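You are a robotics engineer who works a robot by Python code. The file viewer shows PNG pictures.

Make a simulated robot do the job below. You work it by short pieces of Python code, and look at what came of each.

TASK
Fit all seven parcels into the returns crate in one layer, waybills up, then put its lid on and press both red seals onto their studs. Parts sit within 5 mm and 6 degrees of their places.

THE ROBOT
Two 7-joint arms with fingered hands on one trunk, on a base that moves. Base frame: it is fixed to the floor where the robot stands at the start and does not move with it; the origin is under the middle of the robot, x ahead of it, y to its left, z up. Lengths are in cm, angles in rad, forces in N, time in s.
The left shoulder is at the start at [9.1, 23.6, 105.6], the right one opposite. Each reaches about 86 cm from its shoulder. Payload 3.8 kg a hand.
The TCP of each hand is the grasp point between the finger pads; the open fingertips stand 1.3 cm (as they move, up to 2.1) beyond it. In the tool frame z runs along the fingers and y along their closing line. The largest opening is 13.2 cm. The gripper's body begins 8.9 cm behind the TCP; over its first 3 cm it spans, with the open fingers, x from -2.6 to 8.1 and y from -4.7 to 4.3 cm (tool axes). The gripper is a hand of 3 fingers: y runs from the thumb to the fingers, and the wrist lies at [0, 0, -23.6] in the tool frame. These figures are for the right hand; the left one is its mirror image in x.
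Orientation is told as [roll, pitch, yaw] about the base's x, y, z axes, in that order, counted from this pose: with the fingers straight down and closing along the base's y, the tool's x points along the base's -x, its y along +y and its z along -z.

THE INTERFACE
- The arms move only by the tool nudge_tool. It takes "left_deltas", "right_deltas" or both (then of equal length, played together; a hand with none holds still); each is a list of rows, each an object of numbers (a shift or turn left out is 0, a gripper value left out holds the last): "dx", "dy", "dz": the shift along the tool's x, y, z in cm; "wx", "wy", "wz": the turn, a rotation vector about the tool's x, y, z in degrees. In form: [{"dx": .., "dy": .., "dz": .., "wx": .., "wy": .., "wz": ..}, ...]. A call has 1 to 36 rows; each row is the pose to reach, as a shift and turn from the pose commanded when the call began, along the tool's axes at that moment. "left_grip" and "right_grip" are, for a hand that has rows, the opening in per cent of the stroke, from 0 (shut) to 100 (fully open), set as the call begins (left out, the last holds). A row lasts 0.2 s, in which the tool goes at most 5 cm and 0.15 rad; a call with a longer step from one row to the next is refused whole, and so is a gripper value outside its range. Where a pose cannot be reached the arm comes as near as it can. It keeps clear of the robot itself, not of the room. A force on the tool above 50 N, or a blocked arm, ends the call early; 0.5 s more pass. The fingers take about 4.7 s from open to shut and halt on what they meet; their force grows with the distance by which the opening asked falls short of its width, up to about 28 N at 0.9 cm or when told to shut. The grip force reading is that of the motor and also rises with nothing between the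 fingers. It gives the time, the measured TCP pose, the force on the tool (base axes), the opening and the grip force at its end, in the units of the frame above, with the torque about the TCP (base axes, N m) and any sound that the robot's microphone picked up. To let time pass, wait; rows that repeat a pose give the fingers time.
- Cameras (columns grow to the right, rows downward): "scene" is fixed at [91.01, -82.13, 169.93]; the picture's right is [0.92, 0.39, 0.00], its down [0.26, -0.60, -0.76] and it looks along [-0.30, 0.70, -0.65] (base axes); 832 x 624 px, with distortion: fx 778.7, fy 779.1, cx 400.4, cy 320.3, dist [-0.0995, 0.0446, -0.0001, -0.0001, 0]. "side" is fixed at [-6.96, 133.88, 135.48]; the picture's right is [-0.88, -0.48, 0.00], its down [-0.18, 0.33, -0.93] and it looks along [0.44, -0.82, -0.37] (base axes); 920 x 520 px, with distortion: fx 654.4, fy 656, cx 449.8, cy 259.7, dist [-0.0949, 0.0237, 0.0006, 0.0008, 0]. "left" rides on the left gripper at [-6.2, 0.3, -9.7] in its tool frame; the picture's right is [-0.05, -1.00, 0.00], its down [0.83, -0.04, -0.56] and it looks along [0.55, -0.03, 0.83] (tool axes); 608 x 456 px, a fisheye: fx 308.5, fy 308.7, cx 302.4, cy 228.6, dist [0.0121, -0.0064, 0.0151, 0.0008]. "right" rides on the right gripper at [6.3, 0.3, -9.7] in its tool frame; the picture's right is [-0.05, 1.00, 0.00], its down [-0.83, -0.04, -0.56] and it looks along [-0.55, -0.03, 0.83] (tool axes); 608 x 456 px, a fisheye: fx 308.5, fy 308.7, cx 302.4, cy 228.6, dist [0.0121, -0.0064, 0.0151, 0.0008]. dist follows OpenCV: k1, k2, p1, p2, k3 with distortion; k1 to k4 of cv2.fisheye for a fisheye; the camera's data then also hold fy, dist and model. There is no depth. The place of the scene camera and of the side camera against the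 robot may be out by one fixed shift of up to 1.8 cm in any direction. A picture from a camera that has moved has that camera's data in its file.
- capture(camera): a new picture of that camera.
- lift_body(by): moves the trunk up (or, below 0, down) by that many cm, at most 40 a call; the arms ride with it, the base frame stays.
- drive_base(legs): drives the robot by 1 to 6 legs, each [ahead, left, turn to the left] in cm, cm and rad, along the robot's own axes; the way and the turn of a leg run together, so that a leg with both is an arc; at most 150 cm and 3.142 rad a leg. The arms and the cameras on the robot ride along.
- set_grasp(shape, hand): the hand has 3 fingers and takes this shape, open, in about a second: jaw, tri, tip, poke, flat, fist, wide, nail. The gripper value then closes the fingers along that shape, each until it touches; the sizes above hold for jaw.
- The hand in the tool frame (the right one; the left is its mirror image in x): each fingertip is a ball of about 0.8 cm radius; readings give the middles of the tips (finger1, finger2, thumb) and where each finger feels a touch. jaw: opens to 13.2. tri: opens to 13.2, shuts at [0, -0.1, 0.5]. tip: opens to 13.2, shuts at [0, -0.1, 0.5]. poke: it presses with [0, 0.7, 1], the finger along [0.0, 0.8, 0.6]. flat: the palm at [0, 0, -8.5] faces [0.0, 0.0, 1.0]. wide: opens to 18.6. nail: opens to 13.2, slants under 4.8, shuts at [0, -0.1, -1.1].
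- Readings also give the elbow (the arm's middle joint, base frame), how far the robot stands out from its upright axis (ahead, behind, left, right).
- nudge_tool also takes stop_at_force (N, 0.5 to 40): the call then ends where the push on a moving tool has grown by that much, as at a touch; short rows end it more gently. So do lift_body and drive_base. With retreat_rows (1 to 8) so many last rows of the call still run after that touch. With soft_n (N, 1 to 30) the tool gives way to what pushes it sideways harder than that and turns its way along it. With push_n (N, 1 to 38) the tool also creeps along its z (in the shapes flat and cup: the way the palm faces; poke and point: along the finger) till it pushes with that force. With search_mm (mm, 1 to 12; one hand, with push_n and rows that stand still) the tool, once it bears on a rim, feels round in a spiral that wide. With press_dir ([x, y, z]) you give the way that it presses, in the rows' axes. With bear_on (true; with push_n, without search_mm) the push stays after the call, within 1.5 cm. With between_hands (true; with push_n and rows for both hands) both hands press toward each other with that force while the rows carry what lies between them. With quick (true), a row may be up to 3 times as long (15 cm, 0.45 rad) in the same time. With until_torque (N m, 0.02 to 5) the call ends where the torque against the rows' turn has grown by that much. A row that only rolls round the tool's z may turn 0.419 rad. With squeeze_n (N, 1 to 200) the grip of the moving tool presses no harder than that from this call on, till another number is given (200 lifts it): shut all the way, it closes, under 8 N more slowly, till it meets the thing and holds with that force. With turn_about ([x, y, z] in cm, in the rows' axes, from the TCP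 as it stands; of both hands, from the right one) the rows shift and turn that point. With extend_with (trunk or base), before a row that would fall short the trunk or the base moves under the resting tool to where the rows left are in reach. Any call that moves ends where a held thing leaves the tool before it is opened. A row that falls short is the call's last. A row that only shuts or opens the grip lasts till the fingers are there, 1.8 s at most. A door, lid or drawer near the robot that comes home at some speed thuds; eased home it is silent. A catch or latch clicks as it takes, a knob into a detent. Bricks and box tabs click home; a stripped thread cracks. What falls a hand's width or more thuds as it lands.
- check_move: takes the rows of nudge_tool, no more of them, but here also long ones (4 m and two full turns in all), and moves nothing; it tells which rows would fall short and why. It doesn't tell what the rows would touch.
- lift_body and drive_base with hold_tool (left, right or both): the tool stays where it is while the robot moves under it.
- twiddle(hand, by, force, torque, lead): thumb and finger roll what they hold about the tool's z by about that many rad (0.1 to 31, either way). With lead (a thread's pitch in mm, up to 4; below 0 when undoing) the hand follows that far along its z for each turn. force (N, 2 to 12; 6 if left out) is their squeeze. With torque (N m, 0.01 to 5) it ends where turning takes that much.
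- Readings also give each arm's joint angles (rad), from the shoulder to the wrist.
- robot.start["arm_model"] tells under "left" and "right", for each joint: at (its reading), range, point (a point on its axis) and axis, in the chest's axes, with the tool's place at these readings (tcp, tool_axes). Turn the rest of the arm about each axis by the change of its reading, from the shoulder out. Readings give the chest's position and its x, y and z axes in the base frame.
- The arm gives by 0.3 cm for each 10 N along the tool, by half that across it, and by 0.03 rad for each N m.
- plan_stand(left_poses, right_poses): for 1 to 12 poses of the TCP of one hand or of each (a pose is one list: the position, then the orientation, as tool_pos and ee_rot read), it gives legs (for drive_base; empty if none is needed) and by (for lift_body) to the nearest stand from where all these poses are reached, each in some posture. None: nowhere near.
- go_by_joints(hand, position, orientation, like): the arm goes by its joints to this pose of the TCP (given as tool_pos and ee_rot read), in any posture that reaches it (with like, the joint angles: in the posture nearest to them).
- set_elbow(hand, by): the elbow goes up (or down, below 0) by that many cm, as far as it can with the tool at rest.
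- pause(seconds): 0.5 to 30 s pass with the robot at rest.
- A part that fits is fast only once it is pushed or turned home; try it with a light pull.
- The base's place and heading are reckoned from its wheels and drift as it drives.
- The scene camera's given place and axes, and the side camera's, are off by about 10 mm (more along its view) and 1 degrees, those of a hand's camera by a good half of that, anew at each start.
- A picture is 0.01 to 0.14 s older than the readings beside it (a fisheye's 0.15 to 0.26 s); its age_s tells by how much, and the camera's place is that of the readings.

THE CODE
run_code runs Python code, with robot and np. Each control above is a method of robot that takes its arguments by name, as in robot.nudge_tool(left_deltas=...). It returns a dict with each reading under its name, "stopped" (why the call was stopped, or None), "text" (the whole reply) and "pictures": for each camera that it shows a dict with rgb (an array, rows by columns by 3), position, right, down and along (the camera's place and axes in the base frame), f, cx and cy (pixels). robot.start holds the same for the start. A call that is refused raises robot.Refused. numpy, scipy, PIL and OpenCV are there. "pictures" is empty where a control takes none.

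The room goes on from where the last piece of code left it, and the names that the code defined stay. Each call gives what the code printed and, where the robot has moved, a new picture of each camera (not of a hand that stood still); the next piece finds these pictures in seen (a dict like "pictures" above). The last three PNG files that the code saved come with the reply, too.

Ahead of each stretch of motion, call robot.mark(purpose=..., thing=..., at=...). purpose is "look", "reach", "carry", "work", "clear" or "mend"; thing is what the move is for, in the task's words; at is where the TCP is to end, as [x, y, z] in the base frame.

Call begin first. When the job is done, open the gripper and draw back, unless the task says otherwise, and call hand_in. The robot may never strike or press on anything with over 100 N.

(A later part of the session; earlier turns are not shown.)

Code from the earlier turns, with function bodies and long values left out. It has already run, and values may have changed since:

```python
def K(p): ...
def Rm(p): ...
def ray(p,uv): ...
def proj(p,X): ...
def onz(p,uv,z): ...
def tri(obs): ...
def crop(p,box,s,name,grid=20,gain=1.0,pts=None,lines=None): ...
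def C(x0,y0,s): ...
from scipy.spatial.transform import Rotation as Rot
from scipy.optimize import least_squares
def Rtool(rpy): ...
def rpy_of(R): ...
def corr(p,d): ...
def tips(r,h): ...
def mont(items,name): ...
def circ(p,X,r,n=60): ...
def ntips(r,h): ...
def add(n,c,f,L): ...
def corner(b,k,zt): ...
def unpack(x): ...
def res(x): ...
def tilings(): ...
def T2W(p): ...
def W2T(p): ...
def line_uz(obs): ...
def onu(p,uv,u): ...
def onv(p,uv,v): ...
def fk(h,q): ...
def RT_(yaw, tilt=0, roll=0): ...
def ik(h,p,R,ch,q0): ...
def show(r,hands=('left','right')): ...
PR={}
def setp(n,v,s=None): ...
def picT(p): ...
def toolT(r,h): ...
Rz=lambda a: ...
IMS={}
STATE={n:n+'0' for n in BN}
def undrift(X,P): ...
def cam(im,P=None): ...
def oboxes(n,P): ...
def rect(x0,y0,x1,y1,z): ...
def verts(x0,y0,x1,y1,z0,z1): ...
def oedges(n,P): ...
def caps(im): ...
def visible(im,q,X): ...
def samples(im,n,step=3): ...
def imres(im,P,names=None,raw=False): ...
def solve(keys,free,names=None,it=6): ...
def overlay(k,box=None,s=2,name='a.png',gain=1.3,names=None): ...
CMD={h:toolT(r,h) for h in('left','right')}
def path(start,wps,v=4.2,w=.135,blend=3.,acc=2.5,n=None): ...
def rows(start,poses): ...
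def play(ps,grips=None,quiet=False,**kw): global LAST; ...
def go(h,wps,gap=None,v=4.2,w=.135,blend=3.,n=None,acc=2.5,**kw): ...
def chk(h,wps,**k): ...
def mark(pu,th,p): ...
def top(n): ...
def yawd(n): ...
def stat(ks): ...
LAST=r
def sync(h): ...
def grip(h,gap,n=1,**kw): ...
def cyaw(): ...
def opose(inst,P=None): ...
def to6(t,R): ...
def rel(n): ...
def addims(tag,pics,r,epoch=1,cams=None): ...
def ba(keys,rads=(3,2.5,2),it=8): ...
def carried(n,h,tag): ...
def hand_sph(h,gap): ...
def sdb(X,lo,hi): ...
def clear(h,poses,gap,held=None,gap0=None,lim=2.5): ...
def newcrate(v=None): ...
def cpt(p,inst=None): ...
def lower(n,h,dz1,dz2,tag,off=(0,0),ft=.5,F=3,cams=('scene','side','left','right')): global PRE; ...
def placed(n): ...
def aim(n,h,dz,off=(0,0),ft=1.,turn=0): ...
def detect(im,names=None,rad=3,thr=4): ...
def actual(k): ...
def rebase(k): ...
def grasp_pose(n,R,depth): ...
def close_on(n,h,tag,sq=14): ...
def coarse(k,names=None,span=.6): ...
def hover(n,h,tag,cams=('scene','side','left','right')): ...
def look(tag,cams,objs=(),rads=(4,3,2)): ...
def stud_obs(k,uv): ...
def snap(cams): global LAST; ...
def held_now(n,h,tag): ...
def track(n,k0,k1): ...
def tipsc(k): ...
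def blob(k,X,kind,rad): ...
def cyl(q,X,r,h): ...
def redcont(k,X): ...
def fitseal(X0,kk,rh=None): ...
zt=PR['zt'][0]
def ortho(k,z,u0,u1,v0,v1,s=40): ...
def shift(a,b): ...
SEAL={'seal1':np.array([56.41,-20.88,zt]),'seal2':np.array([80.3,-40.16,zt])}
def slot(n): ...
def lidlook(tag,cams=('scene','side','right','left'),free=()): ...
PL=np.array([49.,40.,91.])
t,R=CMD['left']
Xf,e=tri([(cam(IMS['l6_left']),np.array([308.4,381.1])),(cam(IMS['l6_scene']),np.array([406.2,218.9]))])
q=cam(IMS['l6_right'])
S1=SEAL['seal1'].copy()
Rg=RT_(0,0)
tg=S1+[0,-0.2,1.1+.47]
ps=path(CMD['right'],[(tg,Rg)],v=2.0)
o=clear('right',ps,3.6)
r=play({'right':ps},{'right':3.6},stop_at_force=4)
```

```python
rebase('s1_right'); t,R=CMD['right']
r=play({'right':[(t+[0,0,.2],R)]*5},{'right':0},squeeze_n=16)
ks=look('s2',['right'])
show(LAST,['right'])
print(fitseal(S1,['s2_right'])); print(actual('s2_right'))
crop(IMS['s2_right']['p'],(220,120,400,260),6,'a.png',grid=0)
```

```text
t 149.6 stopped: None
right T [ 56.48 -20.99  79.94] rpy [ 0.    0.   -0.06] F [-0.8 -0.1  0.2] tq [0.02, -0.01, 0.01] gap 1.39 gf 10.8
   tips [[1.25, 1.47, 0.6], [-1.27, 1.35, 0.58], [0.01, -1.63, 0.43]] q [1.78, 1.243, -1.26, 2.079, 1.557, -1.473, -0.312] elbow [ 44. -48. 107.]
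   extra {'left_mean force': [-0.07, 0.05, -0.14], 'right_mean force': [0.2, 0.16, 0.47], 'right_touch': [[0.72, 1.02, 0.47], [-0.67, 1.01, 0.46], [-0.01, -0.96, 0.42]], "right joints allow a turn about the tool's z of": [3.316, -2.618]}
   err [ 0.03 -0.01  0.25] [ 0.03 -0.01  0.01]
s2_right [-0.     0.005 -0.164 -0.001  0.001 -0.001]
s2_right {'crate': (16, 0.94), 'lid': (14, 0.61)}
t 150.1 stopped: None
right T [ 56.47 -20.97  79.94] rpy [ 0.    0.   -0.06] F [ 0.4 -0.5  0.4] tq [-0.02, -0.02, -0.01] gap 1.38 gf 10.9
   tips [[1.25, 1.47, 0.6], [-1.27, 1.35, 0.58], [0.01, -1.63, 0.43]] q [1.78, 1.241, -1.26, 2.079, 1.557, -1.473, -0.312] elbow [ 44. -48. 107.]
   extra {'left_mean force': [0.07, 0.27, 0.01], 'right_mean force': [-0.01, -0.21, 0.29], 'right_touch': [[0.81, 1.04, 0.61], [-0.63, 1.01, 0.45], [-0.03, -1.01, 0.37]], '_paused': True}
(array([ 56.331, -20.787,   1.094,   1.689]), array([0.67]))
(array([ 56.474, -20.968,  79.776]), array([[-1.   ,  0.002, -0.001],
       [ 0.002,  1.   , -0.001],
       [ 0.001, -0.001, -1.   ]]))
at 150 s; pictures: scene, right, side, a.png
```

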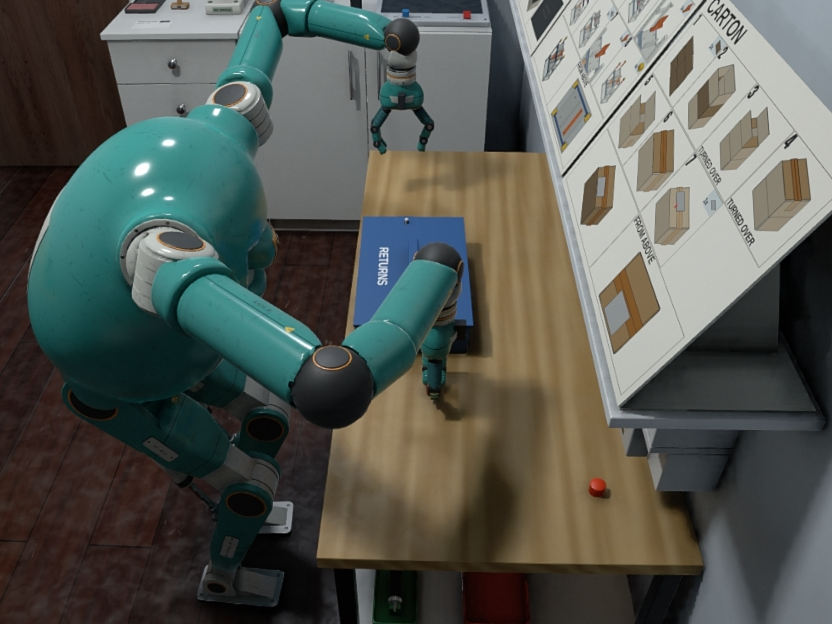

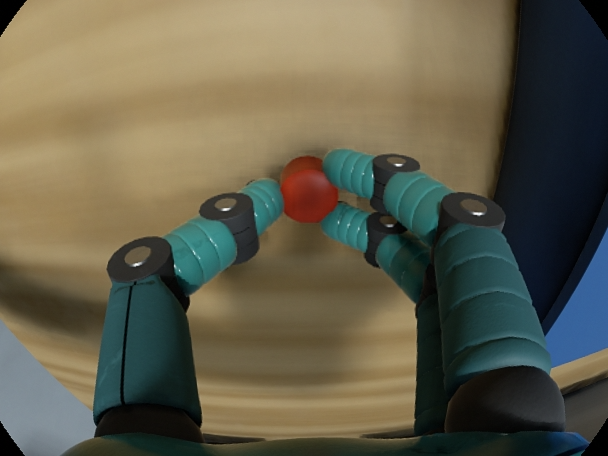

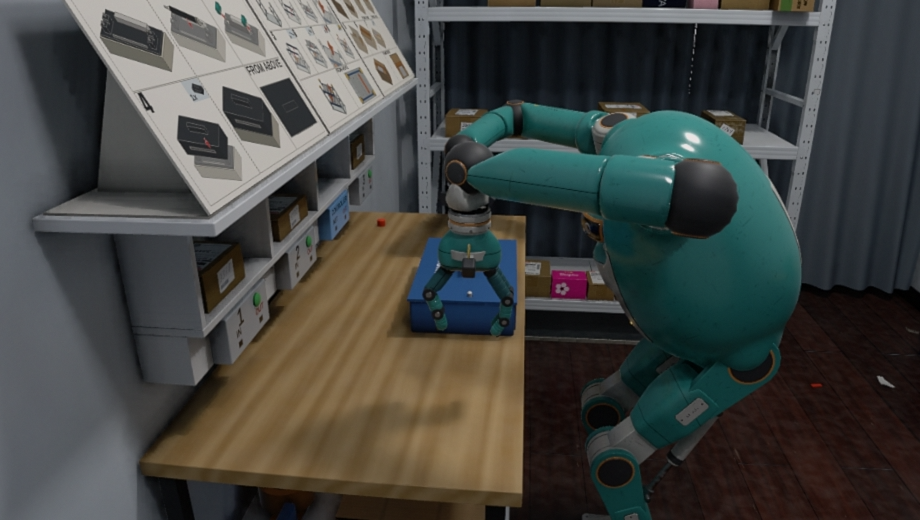

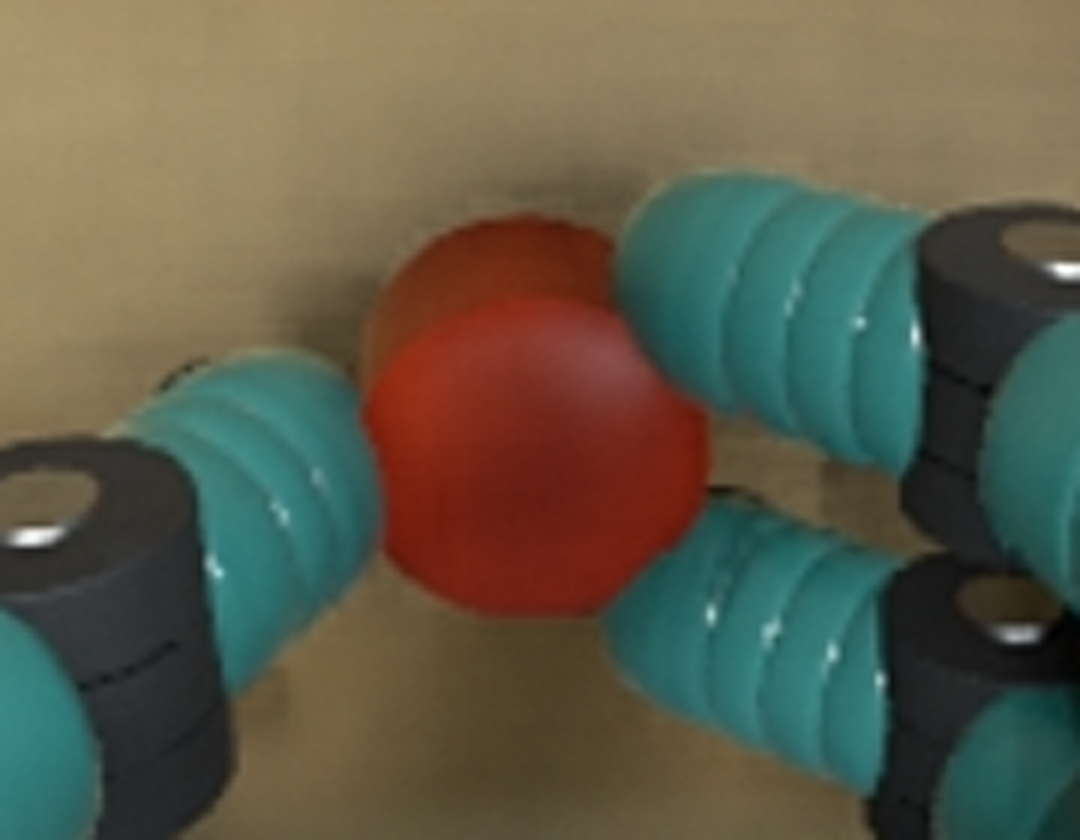

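```python
from scipy.ndimage import map_coordinates
SR,SH=1.126,1.6
def sealcirc(x,a,z):  # x: bottom centre + tilt
    R=Rot.from_rotvec([x[3],x[4],0]).as_matrix(); return x[:3]+np.c_[SR*np.cos(a),SR*np.sin(a),z+0*a]@R.T
def sealfit(k,x0,sig=(.3,.3,.1,.1,.1),name='a.png'):
    q=cam(IMS[k]); g=q['rgb'].astype(float); x=np.array(x0,float); A=np.linspace(0,2*np.pi,90,endpoint=False)
    samp=lambda P:np.stack([map_coordinates(g[...,c],[P[...,1],P[...,0]],order=1) for c in range(3)],-1)
    for rad in(6,4,2.5,2):
        obs=[]
        for z in(0,SH):
            uv=proj(q,sealcirc(x,A,z)); tg=np.roll(uv,-1,0)-np.roll(uv,1,0); n=np.c_[tg[:,1],-tg[:,0]]; n/=np.linalg.norm(n,axis=1)[:,None]; n*=np.sign(((uv-uv.mean(0))*n).sum(1))[:,None]
            face=((q['position']-sealcirc(x,A,z))[:,:2]*np.c_[np.cos(A),np.sin(A)]).sum(1)>0
            s=np.arange(-rad,rad+.01,.25); P=uv[:,None]+s[None,:,None]*n[:,None]; ci=samp(P-.8*n[:,None]); co=samp(P+.8*n[:,None])
            for i in range(len(A)):
                if z==0 and not face[i]: continue
                d=(ci[i,:,0]-co[i,:,0]) if (z>0 and face[i]) else (co[i,:,1]-ci[i,:,1]); j=d.argmax()
                o=samp(P[i,j][None]+2.5*n[i])[0]; inn=samp(P[i,j][None]-2.*n[i])[0]
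                if d[j]<8 or j in(0,len(s)-1) or o[1]>o[0] or inn[1]>.6*inn[0]: continue
                obs.append((A[i],z,*P[i,j],*n[i]))
        O=np.array(obs)
        f=lambda x:np.r_[((proj(q,sealcirc(x,O[:,0],O[:,1]))-O[:,2:4])*O[:,4:]).sum(1)/.6,(x-x0)/np.array(sig)]
        so=least_squares(f,x,loss='soft_l1'); x=so.x
    c=proj(q,x[:3]+[0,0,.8])[0].astype(int)
    crop(IMS[k]['p'],(c[0]-70,c[1]-75,c[0]+70,c[1]+55),7,name,grid=10,pts=O[::3,2:4],lines=[proj(q,sealcirc(x,np.r_[A,0],z)) for z in(0,SH)])
    print('seal',x[:3].round(3),'tilt',np.degrees(x[3:]).round(1),len(O),'res',(np.abs(so.fun[:len(O)]).mean()*.6).round(2)); return x
x1=sealfit('s1_right',np.r_[56.41,-20.93,zt,0,0],name='a.png')
x2=sealfit('s2_right',np.r_[56.41,-20.8,zt,0,0],name='b.png')
t,R=actual('s2_right'); SIN=(x2[:3]-t)@R; print('seal bottom in tool',SIN)
```

```text
seal [ 56.388 -20.933  78.102] tilt [ 0.2 -0.4] 128 res 0.27
seal [ 56.357 -20.816  78.093] tilt [-0.8 -2.1] 74 res 0.27
seal bottom in tool [0.115 0.153 1.683]
at 150 s; pictures: a.png, b.png
```

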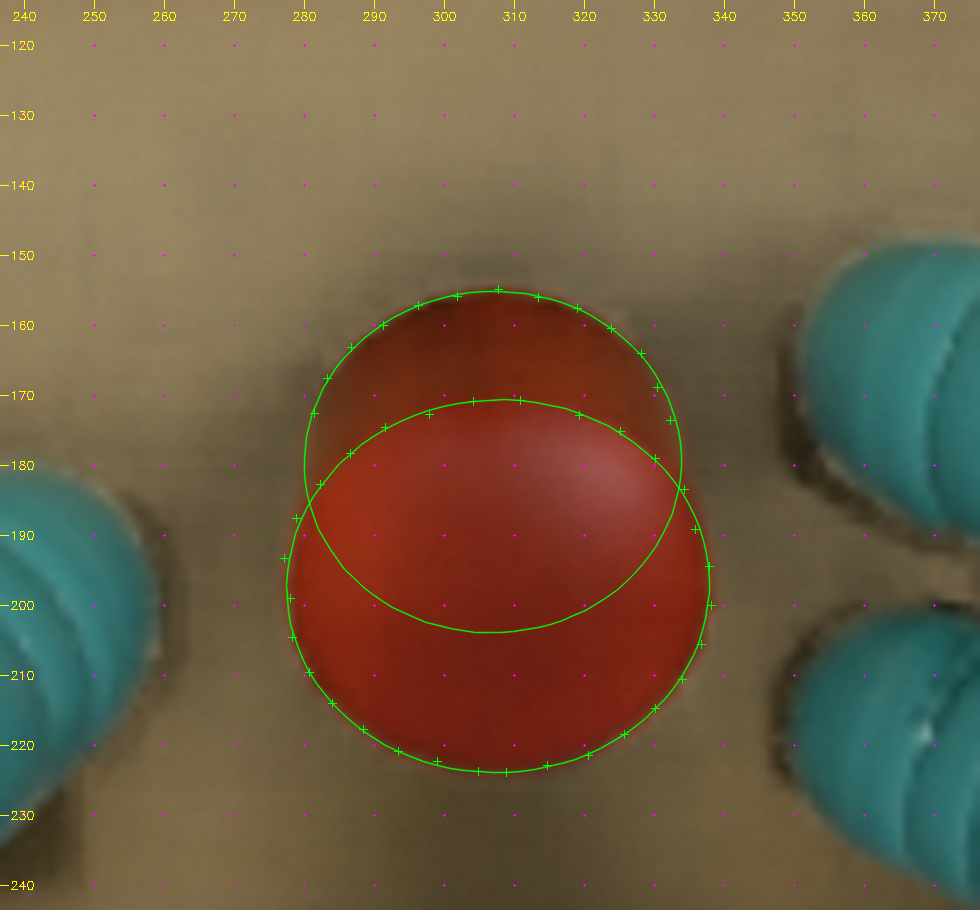

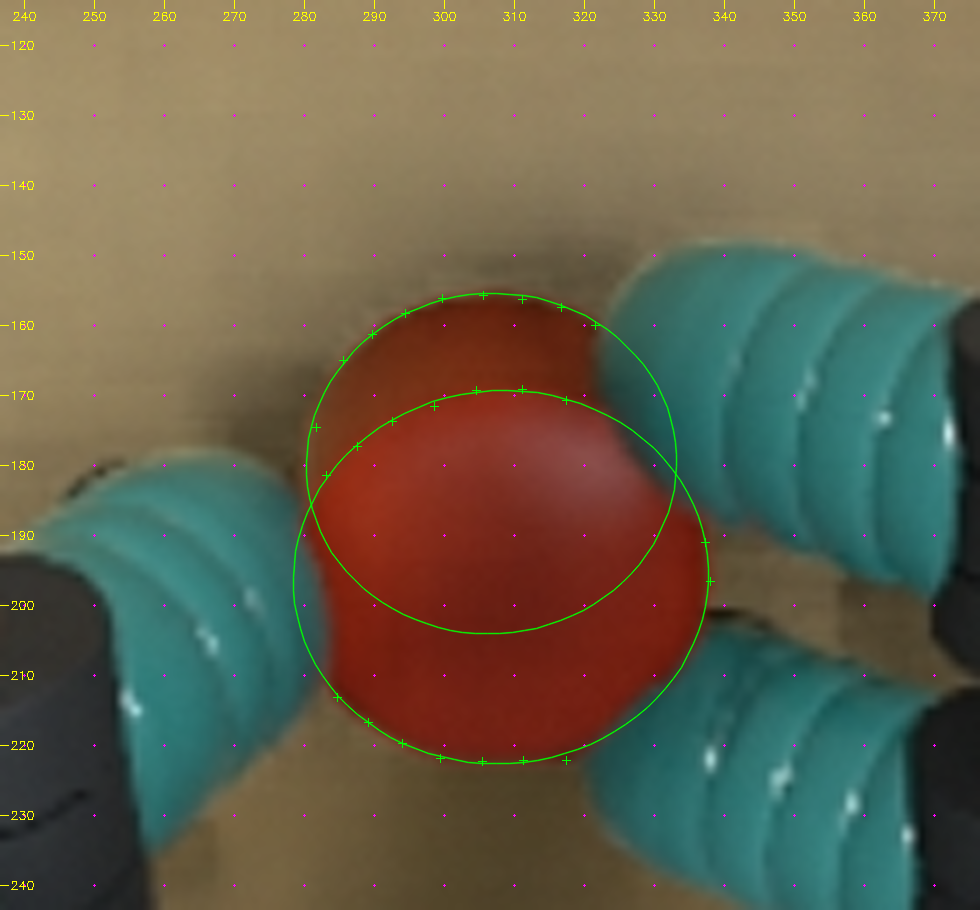

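```python
rebase('s2_right'); t,R=CMD['right']; SEAL.pop('seal1',None)
ZL=85.1; STF=np.array([50.84,18.54,ZL]); STN=np.array([53.89,-10.15,ZL])
Rg=RT_(0,0); hov=STF+[0,0,1.05+3.0]-Rg@SIN
ps=path(CMD['right'],[(np.r_[t[:2],89.5],R),(np.array([55.,-11,91.3]),Rg),(hov,Rg)],blend=2.5)
o=clear('right',ps,1.4,lim=3)
c=robot.check_move(right_deltas=rows(CMD['right'],ps+[(STF-Rg@SIN,Rg)])); print(c['text'][:600])
```

```text
14 rows; clearances {('fing', 'table'): (0.78, 0.25), ('fing', 'lid'): (2.19, 11.25)}
every row is in reach
right fingertips at the last pose, as now bent (base frame): [[38.9, 36.7, 86.5], [41.2, 37.4, 86.6], [41.1, 34.3, 86.7]]
at 150 s; pictures: scene, side
```

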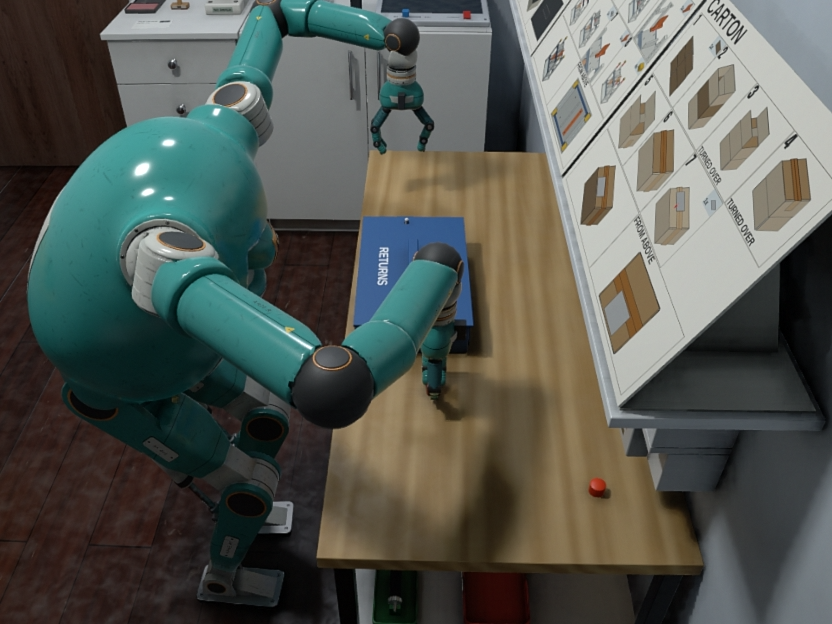

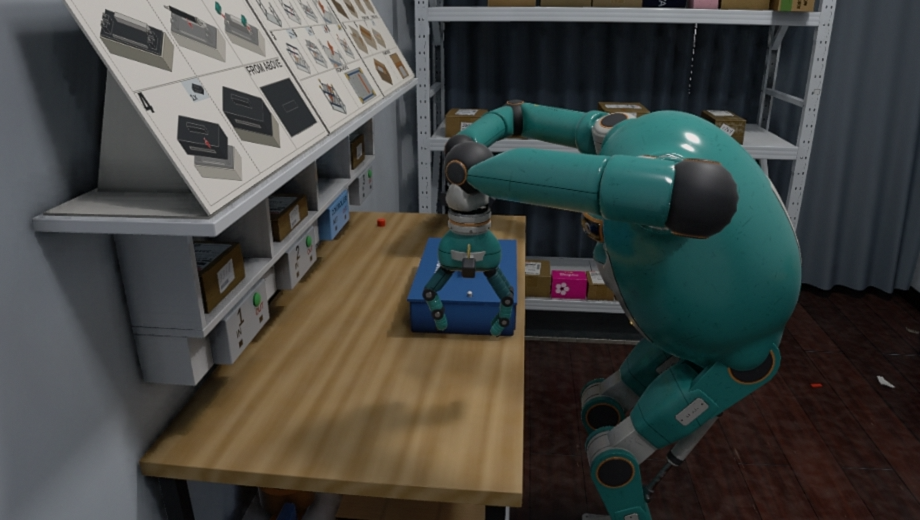

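```python
mark('carry','first red seal',STF-Rg@SIN)
r=play({'right':ps})
ks=look('s3',['scene','side','right','left'])
t,R=actual('s3_right'); print(t)
x3=sealfit('s3_right',np.r_[t+R@SIN,0,0],sig=(.3,.3,.05,.1,.1),name='a.png'); print('in tool',(x3[:3]-t)@R)
overlay('s3_right',None,2,'b.png')
```

```text
t 153.3 stopped: None
right T [50.94 18.36 91.13] rpy [ 0.17  0.06 -0.11] F [ 0.4 -0.1  0. ] tq [-0.01, 0.01, 0.01] gap 1.35 gf 11.0
   tips [[1.14, 1.37, 0.57], [-1.27, 1.35, 0.58], [0.01, -1.63, 0.43]] q [2.339, 0.124, -1.274, 1.19, 1.749, -1.628, 0.017] elbow [ 49. -12. 112.]
   extra {'right_touch': [[0.79, 0.99, 0.48], [-0.73, 0.96, 0.54], [-0.02, -1.03, 0.45]], "right joints allow a turn about the tool's z of": [2.967, -2.967]}
   err [-0.02 -0.03  0.3 ] [ 0.17  0.06 -0.11]
s3_right [ 0.096 -0.236 -0.298  0.003 -0.004  0.004]
s3_left [ 0.021 -0.003  0.027 -0.     0.     0.002]
s3_scene {'crate': (49, 0.44), 'lid': (174, 0.29)}
s3_side {'crate': (73, 0.65), 'lid': (106, 0.24)}
s3_right {'lid': (108, 0.74)}
s3_left {'crate': (91, 1.13), 'lid': (89, 0.19)}
[51.02  18.138 90.842]
seal [50.886 18.14  89.162] tilt [0.2 1.1] 22 res 0.19
in tool [ 0.143 -0.01   1.68 ]
at 154 s; pictures: scene, right, side, a.png, b.png
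```

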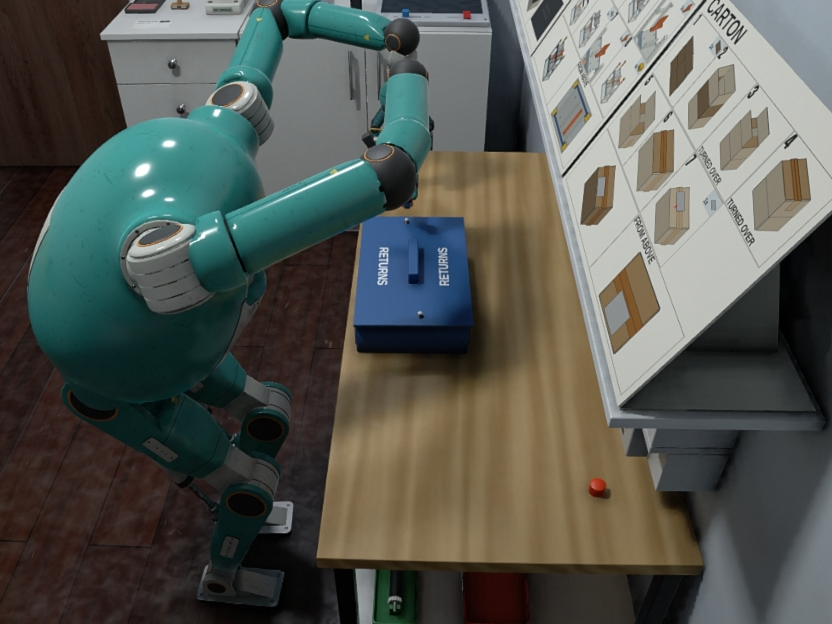

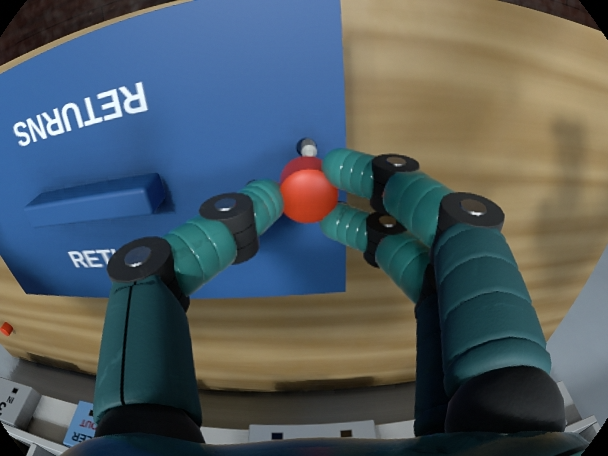

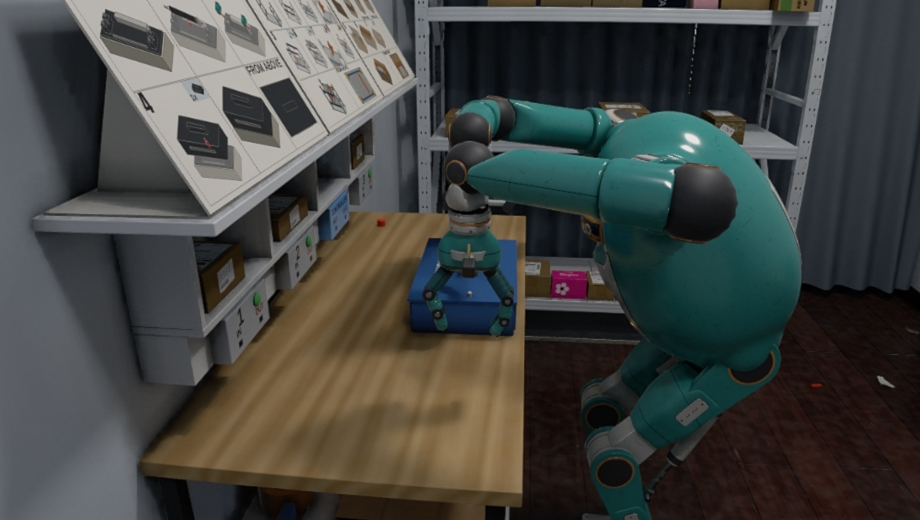

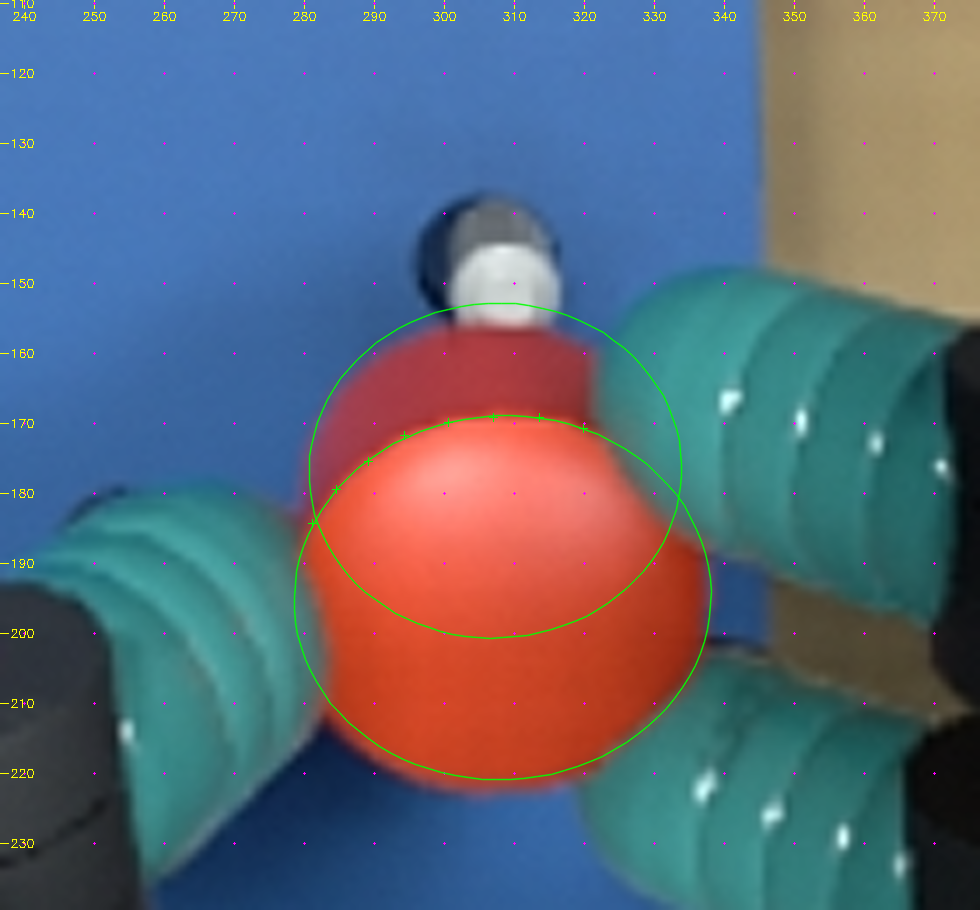

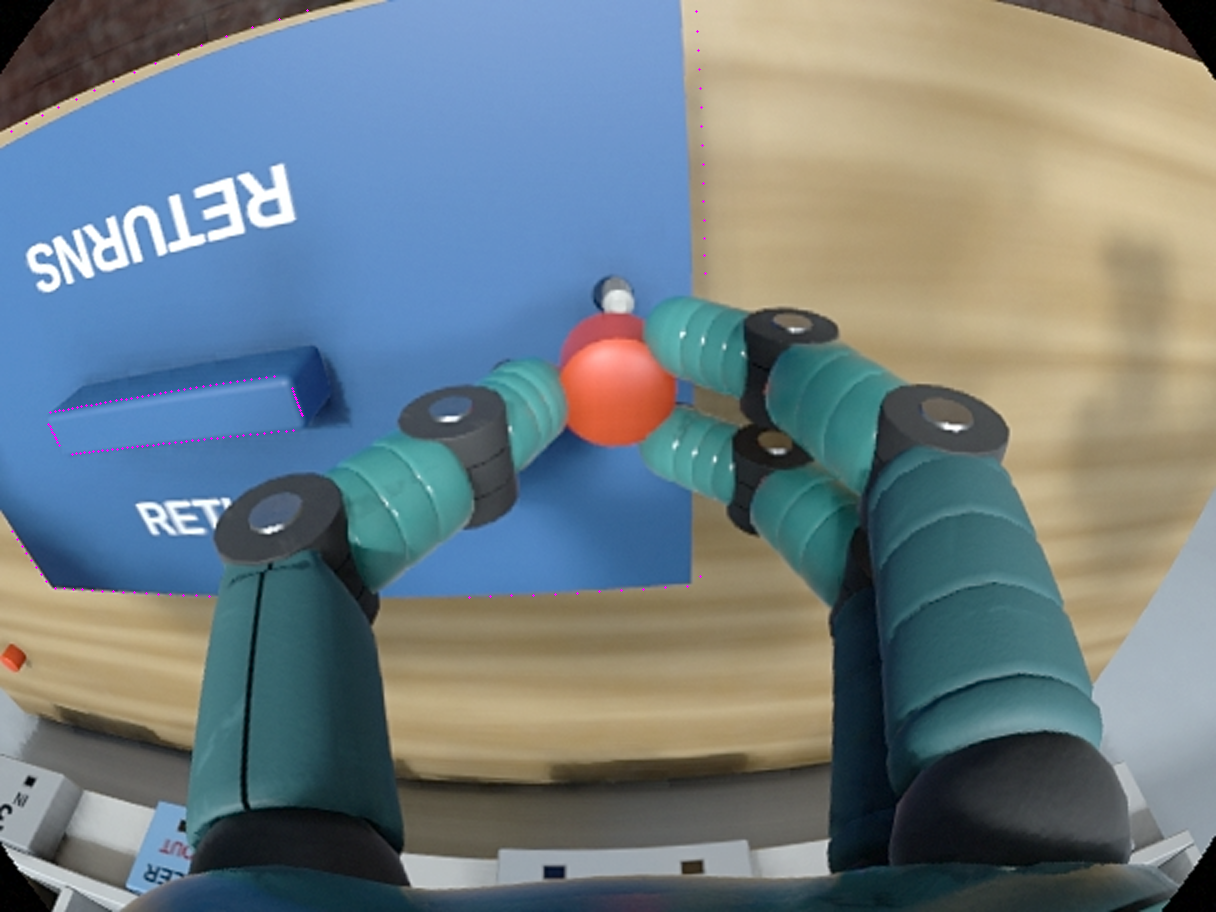

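```python
def sealfit(k,x0,sig=(.3,.3,.1,.1,.1),name='a.png',extra=None):
    q=cam(IMS[k]); g=q['rgb'].astype(float); x=np.array(x0,float); A=np.linspace(0,2*np.pi,90,endpoint=False)
    samp=lambda P:np.stack([map_coordinates(g[...,c],[P[...,1],P[...,0]],order=1) for c in range(3)],-1)
    for rad in(7,5,3,2):
        obs=[]
        for z in(0,SH):
            uv=proj(q,sealcirc(x,A,z)); tg=np.roll(uv,-1,0)-np.roll(uv,1,0); n=np.c_[tg[:,1],-tg[:,0]]; n/=np.linalg.norm(n,axis=1)[:,None]; n*=np.sign(((uv-uv.mean(0))*n).sum(1))[:,None]
            face=((q['position']-sealcirc(x,A,z))[:,:2]*np.c_[np.cos(A),np.sin(A)]).sum(1)>0
            s=np.arange(-rad,rad+.01,.25); P=uv[:,None]+s[None,:,None]*n[:,None]; ci=samp(P-.8*n[:,None]); co=samp(P+.8*n[:,None])
            for i in range(len(A)):
                if z==0 and not face[i]: continue
                d=np.linalg.norm(ci[i]-co[i],axis=1); j=d.argmax()
                o=samp(P[i,j][None]+3.5*n[i])[0]; inn=samp(P[i,j][None]-2.5*n[i])[0]
                teal=o[1]>o[0] and o[2]<1.2*o[1]
                if d[j]<8 or j in(0,len(s)-1) or teal or inn[1]>.65*inn[0]: continue
                obs.append((A[i],z,*P[i,j],*n[i]))
        O=np.array(obs)
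        f=lambda x:np.r_[((proj(q,sealcirc(x,O[:,0],O[:,1]))-O[:,2:4])*O[:,4:]).sum(1)/.6,(x-x0)/np.array(sig)]
        so=least_squares(f,x,loss='soft_l1'); x=so.x
    c=proj(q,x[:3]+[0,0,.8])[0].astype(int)
    crop(IMS[k]['p'],(c[0]-70,max(0,c[1]-95),c[0]+70,c[1]+55),7,name,grid=10,pts=O[::3,2:4],lines=[proj(q,sealcirc(x,np.r_[A,0],z)) for z in(0,SH)]+(extra or []))
    print('seal',x[:3].round(3),'tilt',np.degrees(x[3:]).round(1),len(O),'res',(np.abs(so.fun[:len(O)]).mean()*.6).round(2)); return x
def refit(k,d0=None,rads=(8,6,4,3,2)):
    PR['img_'+k][:]=0 if d0 is None else d0
    for rad in rads: detect(IMS[k],rad=rad); solve([k],['img_'+k],it=8)
    print(PR['img_'+k]); stat([k])
def cR(q): return np.array([q['right'],q['down'],q['along']]).T
q2=cam(IMS['s2_right']); SINC=(x2[:3]-q2['position'])@cR(q2)
refit('s3_right',[0,0.1,-.2,0,0,0])
q=cam(IMS['s3_right']); t,R=actual('s3_right'); print(t)
st=onz(q,[308.9,151.4],85.9)[0]; print('stud',st)
x0=q['position']+cR(q)@SINC; print('rigid',x0)
x3=sealfit('s3_right',np.r_[x0,0,0],sig=(.3,.3,.03,.1,.1),name='a.png',extra=cyl(q,st-[0,0,.8],.4,.8)); print('seal-stud',x3[:3]-st)
overlay('s3_right',None,2,'b.png'); crop(IMS['s3_left']['p'],(260,350,360,456),8,'c.png',grid=10)
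```

```text
[ 0.094 -0.237 -0.292  0.003 -0.004  0.004]
s3_right {'lid': (107, 0.75)}
[51.018 18.137 90.848]
stud [50.893 18.314 85.9  ]
rigid [51.027 18.111 89.151]
seal [51.024 18.084 89.166] tilt [-1.  -2.7] 69 res 0.16
seal-stud [ 0.131 -0.23   3.266]
at 154 s; pictures: a.png, b.png, c.png
```

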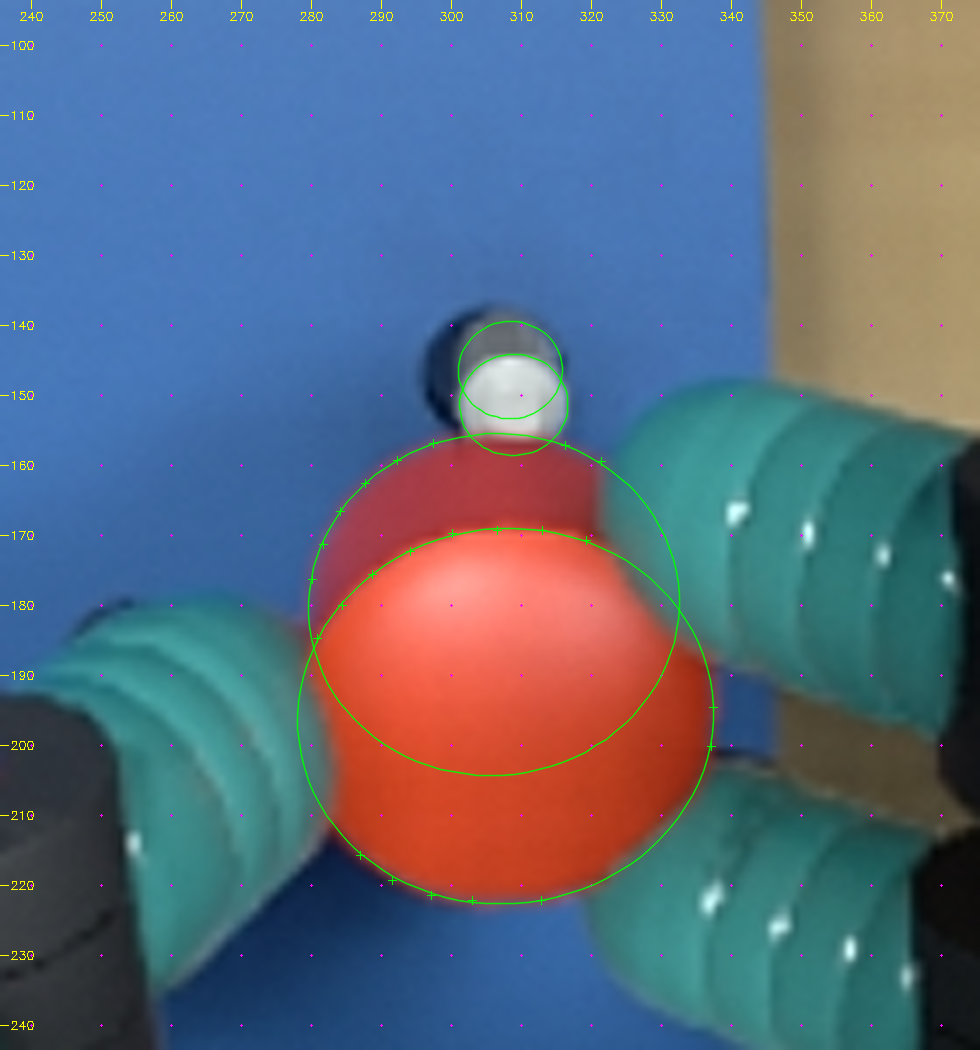

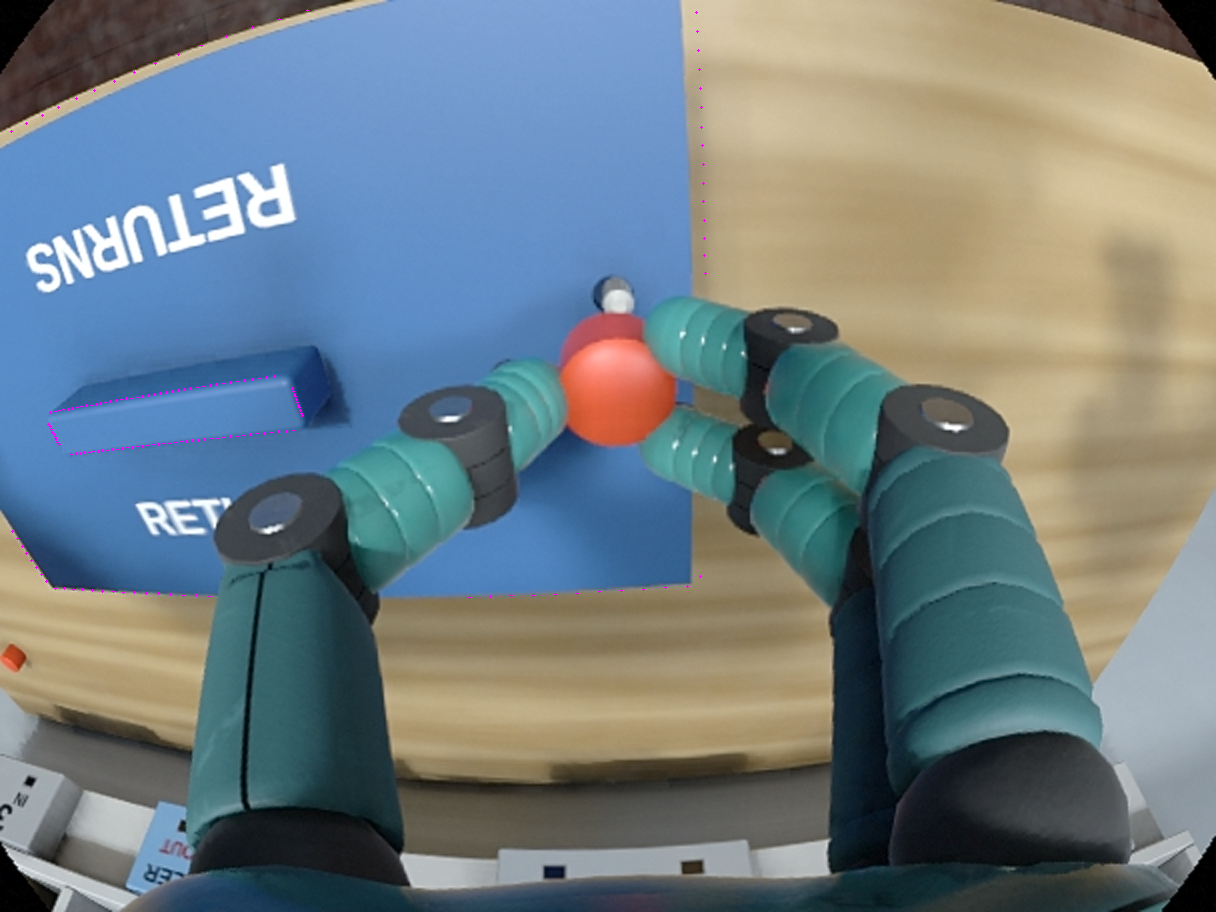

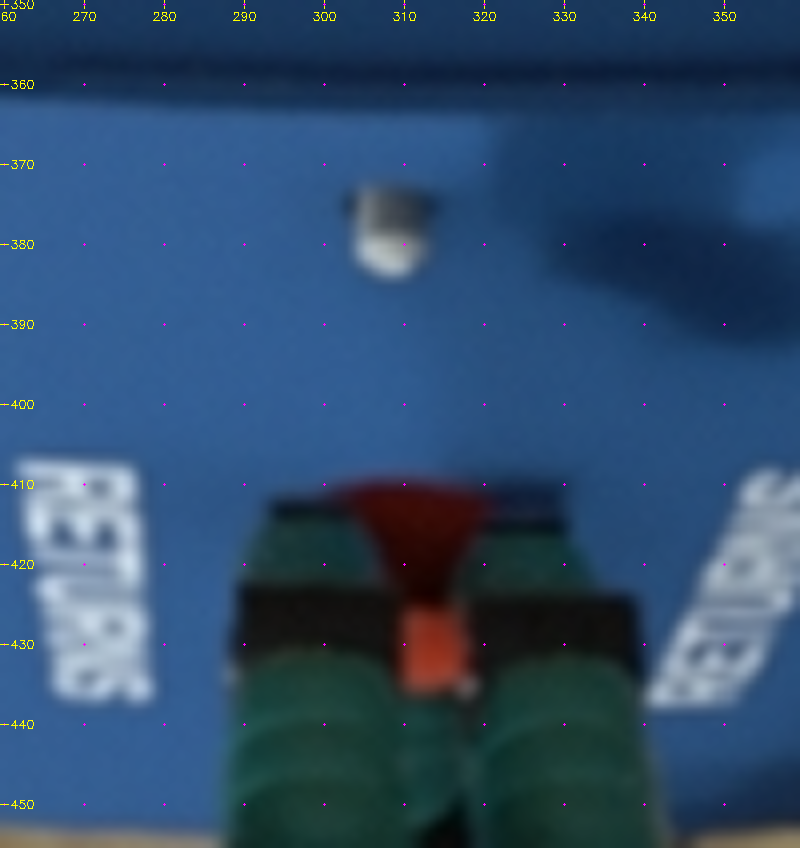

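```python
ql=cam(IMS['s3_left']); sl=onz(ql,[308.4,381.1],85.9)[0]; print(sl)
d=x3[:3]-st
crop(IMS['s3_left']['p'],(280,360,345,445),12,'a.png',grid=10,gain=1.6,lines=cyl(ql,sl+d,SR,SH)+cyl(ql,sl-[0,0,.8],.4,.8))
qs=cam(IMS['s3_scene']); ss=onz(qs,[406.2,218.9],85.9)[0]
crop(IMS['s3_scene']['p'],(390,185,425,230),22,'b.png',grid=10,gain=1.6,lines=cyl(qs,ss+d,SR,SH)+cyl(qs,ss-[0,0,.8],.4,.8))
```

```text
[50.879 18.539 85.9  ]
at 154 s; pictures: a.png, b.png
```

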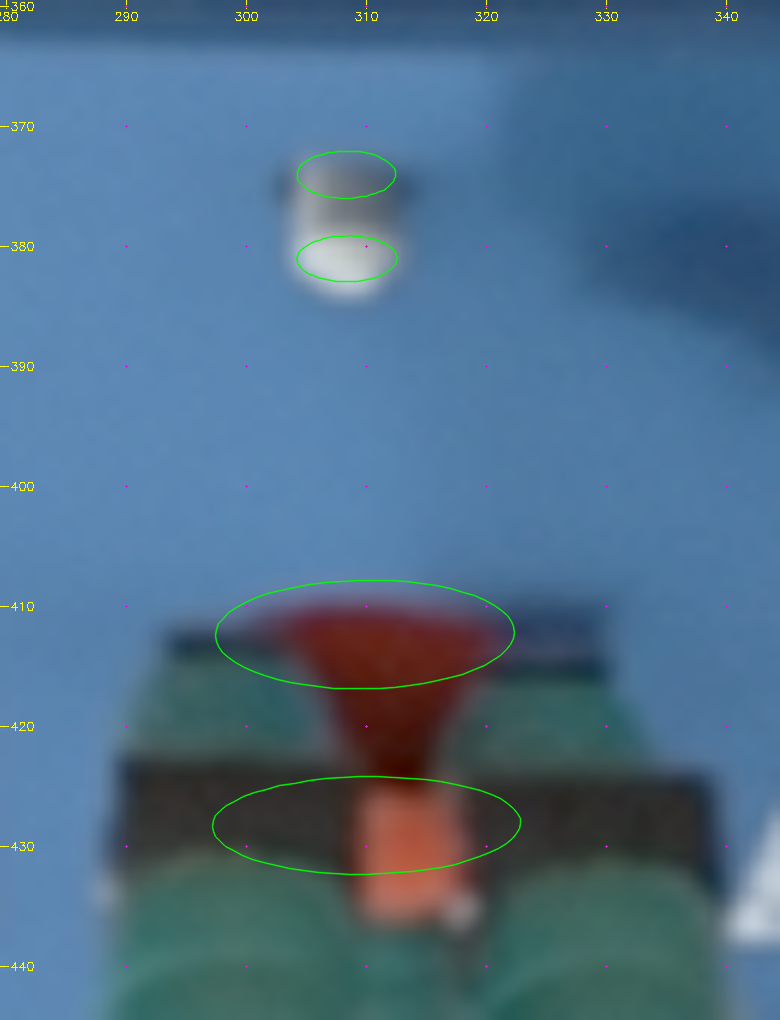

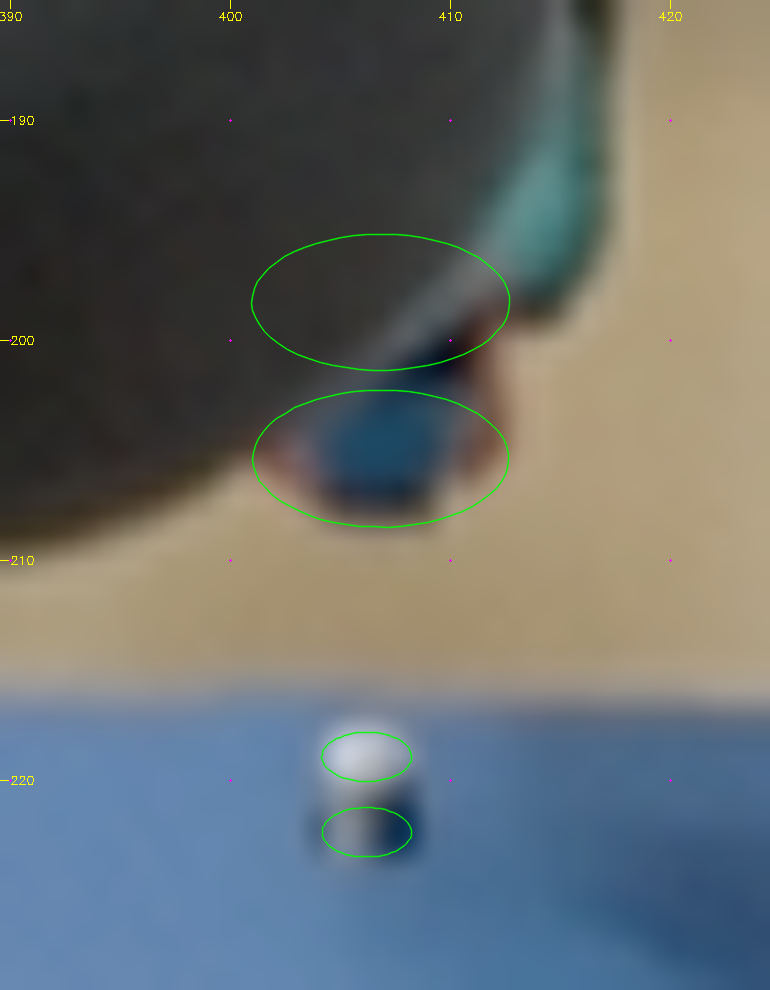

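```python
t,R=CMD['right']
ps=path(CMD['right'],[(t+[-.12,.19,-2.7],R)],n=4,acc=1.5)
r=play({'right':ps},stop_at_force=3)
ks=look('s4',['scene','side','right','left'])
def sealrel(k,S,name='a.png'):
    q=cam(IMS[k]); x0=q['position']+cR(q)@SINC
    x=sealfit(k,np.r_[x0,0,0],sig=(.3,.3,.03,.1,.1),name=name,extra=cyl(q,S-[0,0,.8],.4,.8)); print('rigid',x0,'seal-stud',x[:3]-S); return x
x4=sealrel('s4_right',st); d=x4[:3]-st
ql=cam(IMS['s4_left']); sl=onz(ql,[308.4,381.1],85.9)[0]
crop(IMS['s4_left']['p'],(280,360,345,420),12,'b.png',grid=10,gain=1.6,lines=cyl(ql,sl+d,SR,SH)+cyl(ql,sl-[0,0,.8],.4,.8))
overlay('s4_right',None,2,'c.png')
```

```text
t 155.3 stopped: None
right T [50.86 18.55 88.52] rpy [ 0.29 -0.06 -0.11] F [ 0.1 -0.4 -0.6] tq [0.02, 0.01, 0.0] gap 1.34 gf 11.6
   tips [[1.14, 1.58, 0.64], [-1.27, 1.35, 0.58], [0.01, -1.63, 0.43]] q [2.297, 0.108, -1.297, 1.204, 1.712, -1.593, 0.03] elbow [ 49. -11. 111.]
   extra {'right_touch': [[0.77, 1.01, 0.64], [-0.73, 0.97, 0.55], [0.02, -0.94, 0.31]], "right joints allow a turn about the tool's z of": [2.967, -2.967]}
   err [ 0.02 -0.02  0.39] [ 0.29 -0.06 -0.11]
s4_right [ 0.151 -0.388 -0.136  0.003 -0.004  0.002]
s4_left [ 0.016 -0.001  0.026  0.     0.     0.002]
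s4_scene {'crate': (48, 0.44), 'lid': (166, 0.29)}
s4_side {'crate': (68, 0.54), 'lid': (102, 0.22)}
s4_right {'lid': (100, 0.35)}
s4_left {'crate': (93, 1.03), 'lid': (88, 0.19)}
seal [50.89  18.387 86.743] tilt [-1.6 -3.1] 77 res 0.19
rigid [50.885 18.42  86.719] seal-stud [-0.003  0.073  0.843]
at 156 s; pictures: scene, right, side, a.png, b.png, c.png
```

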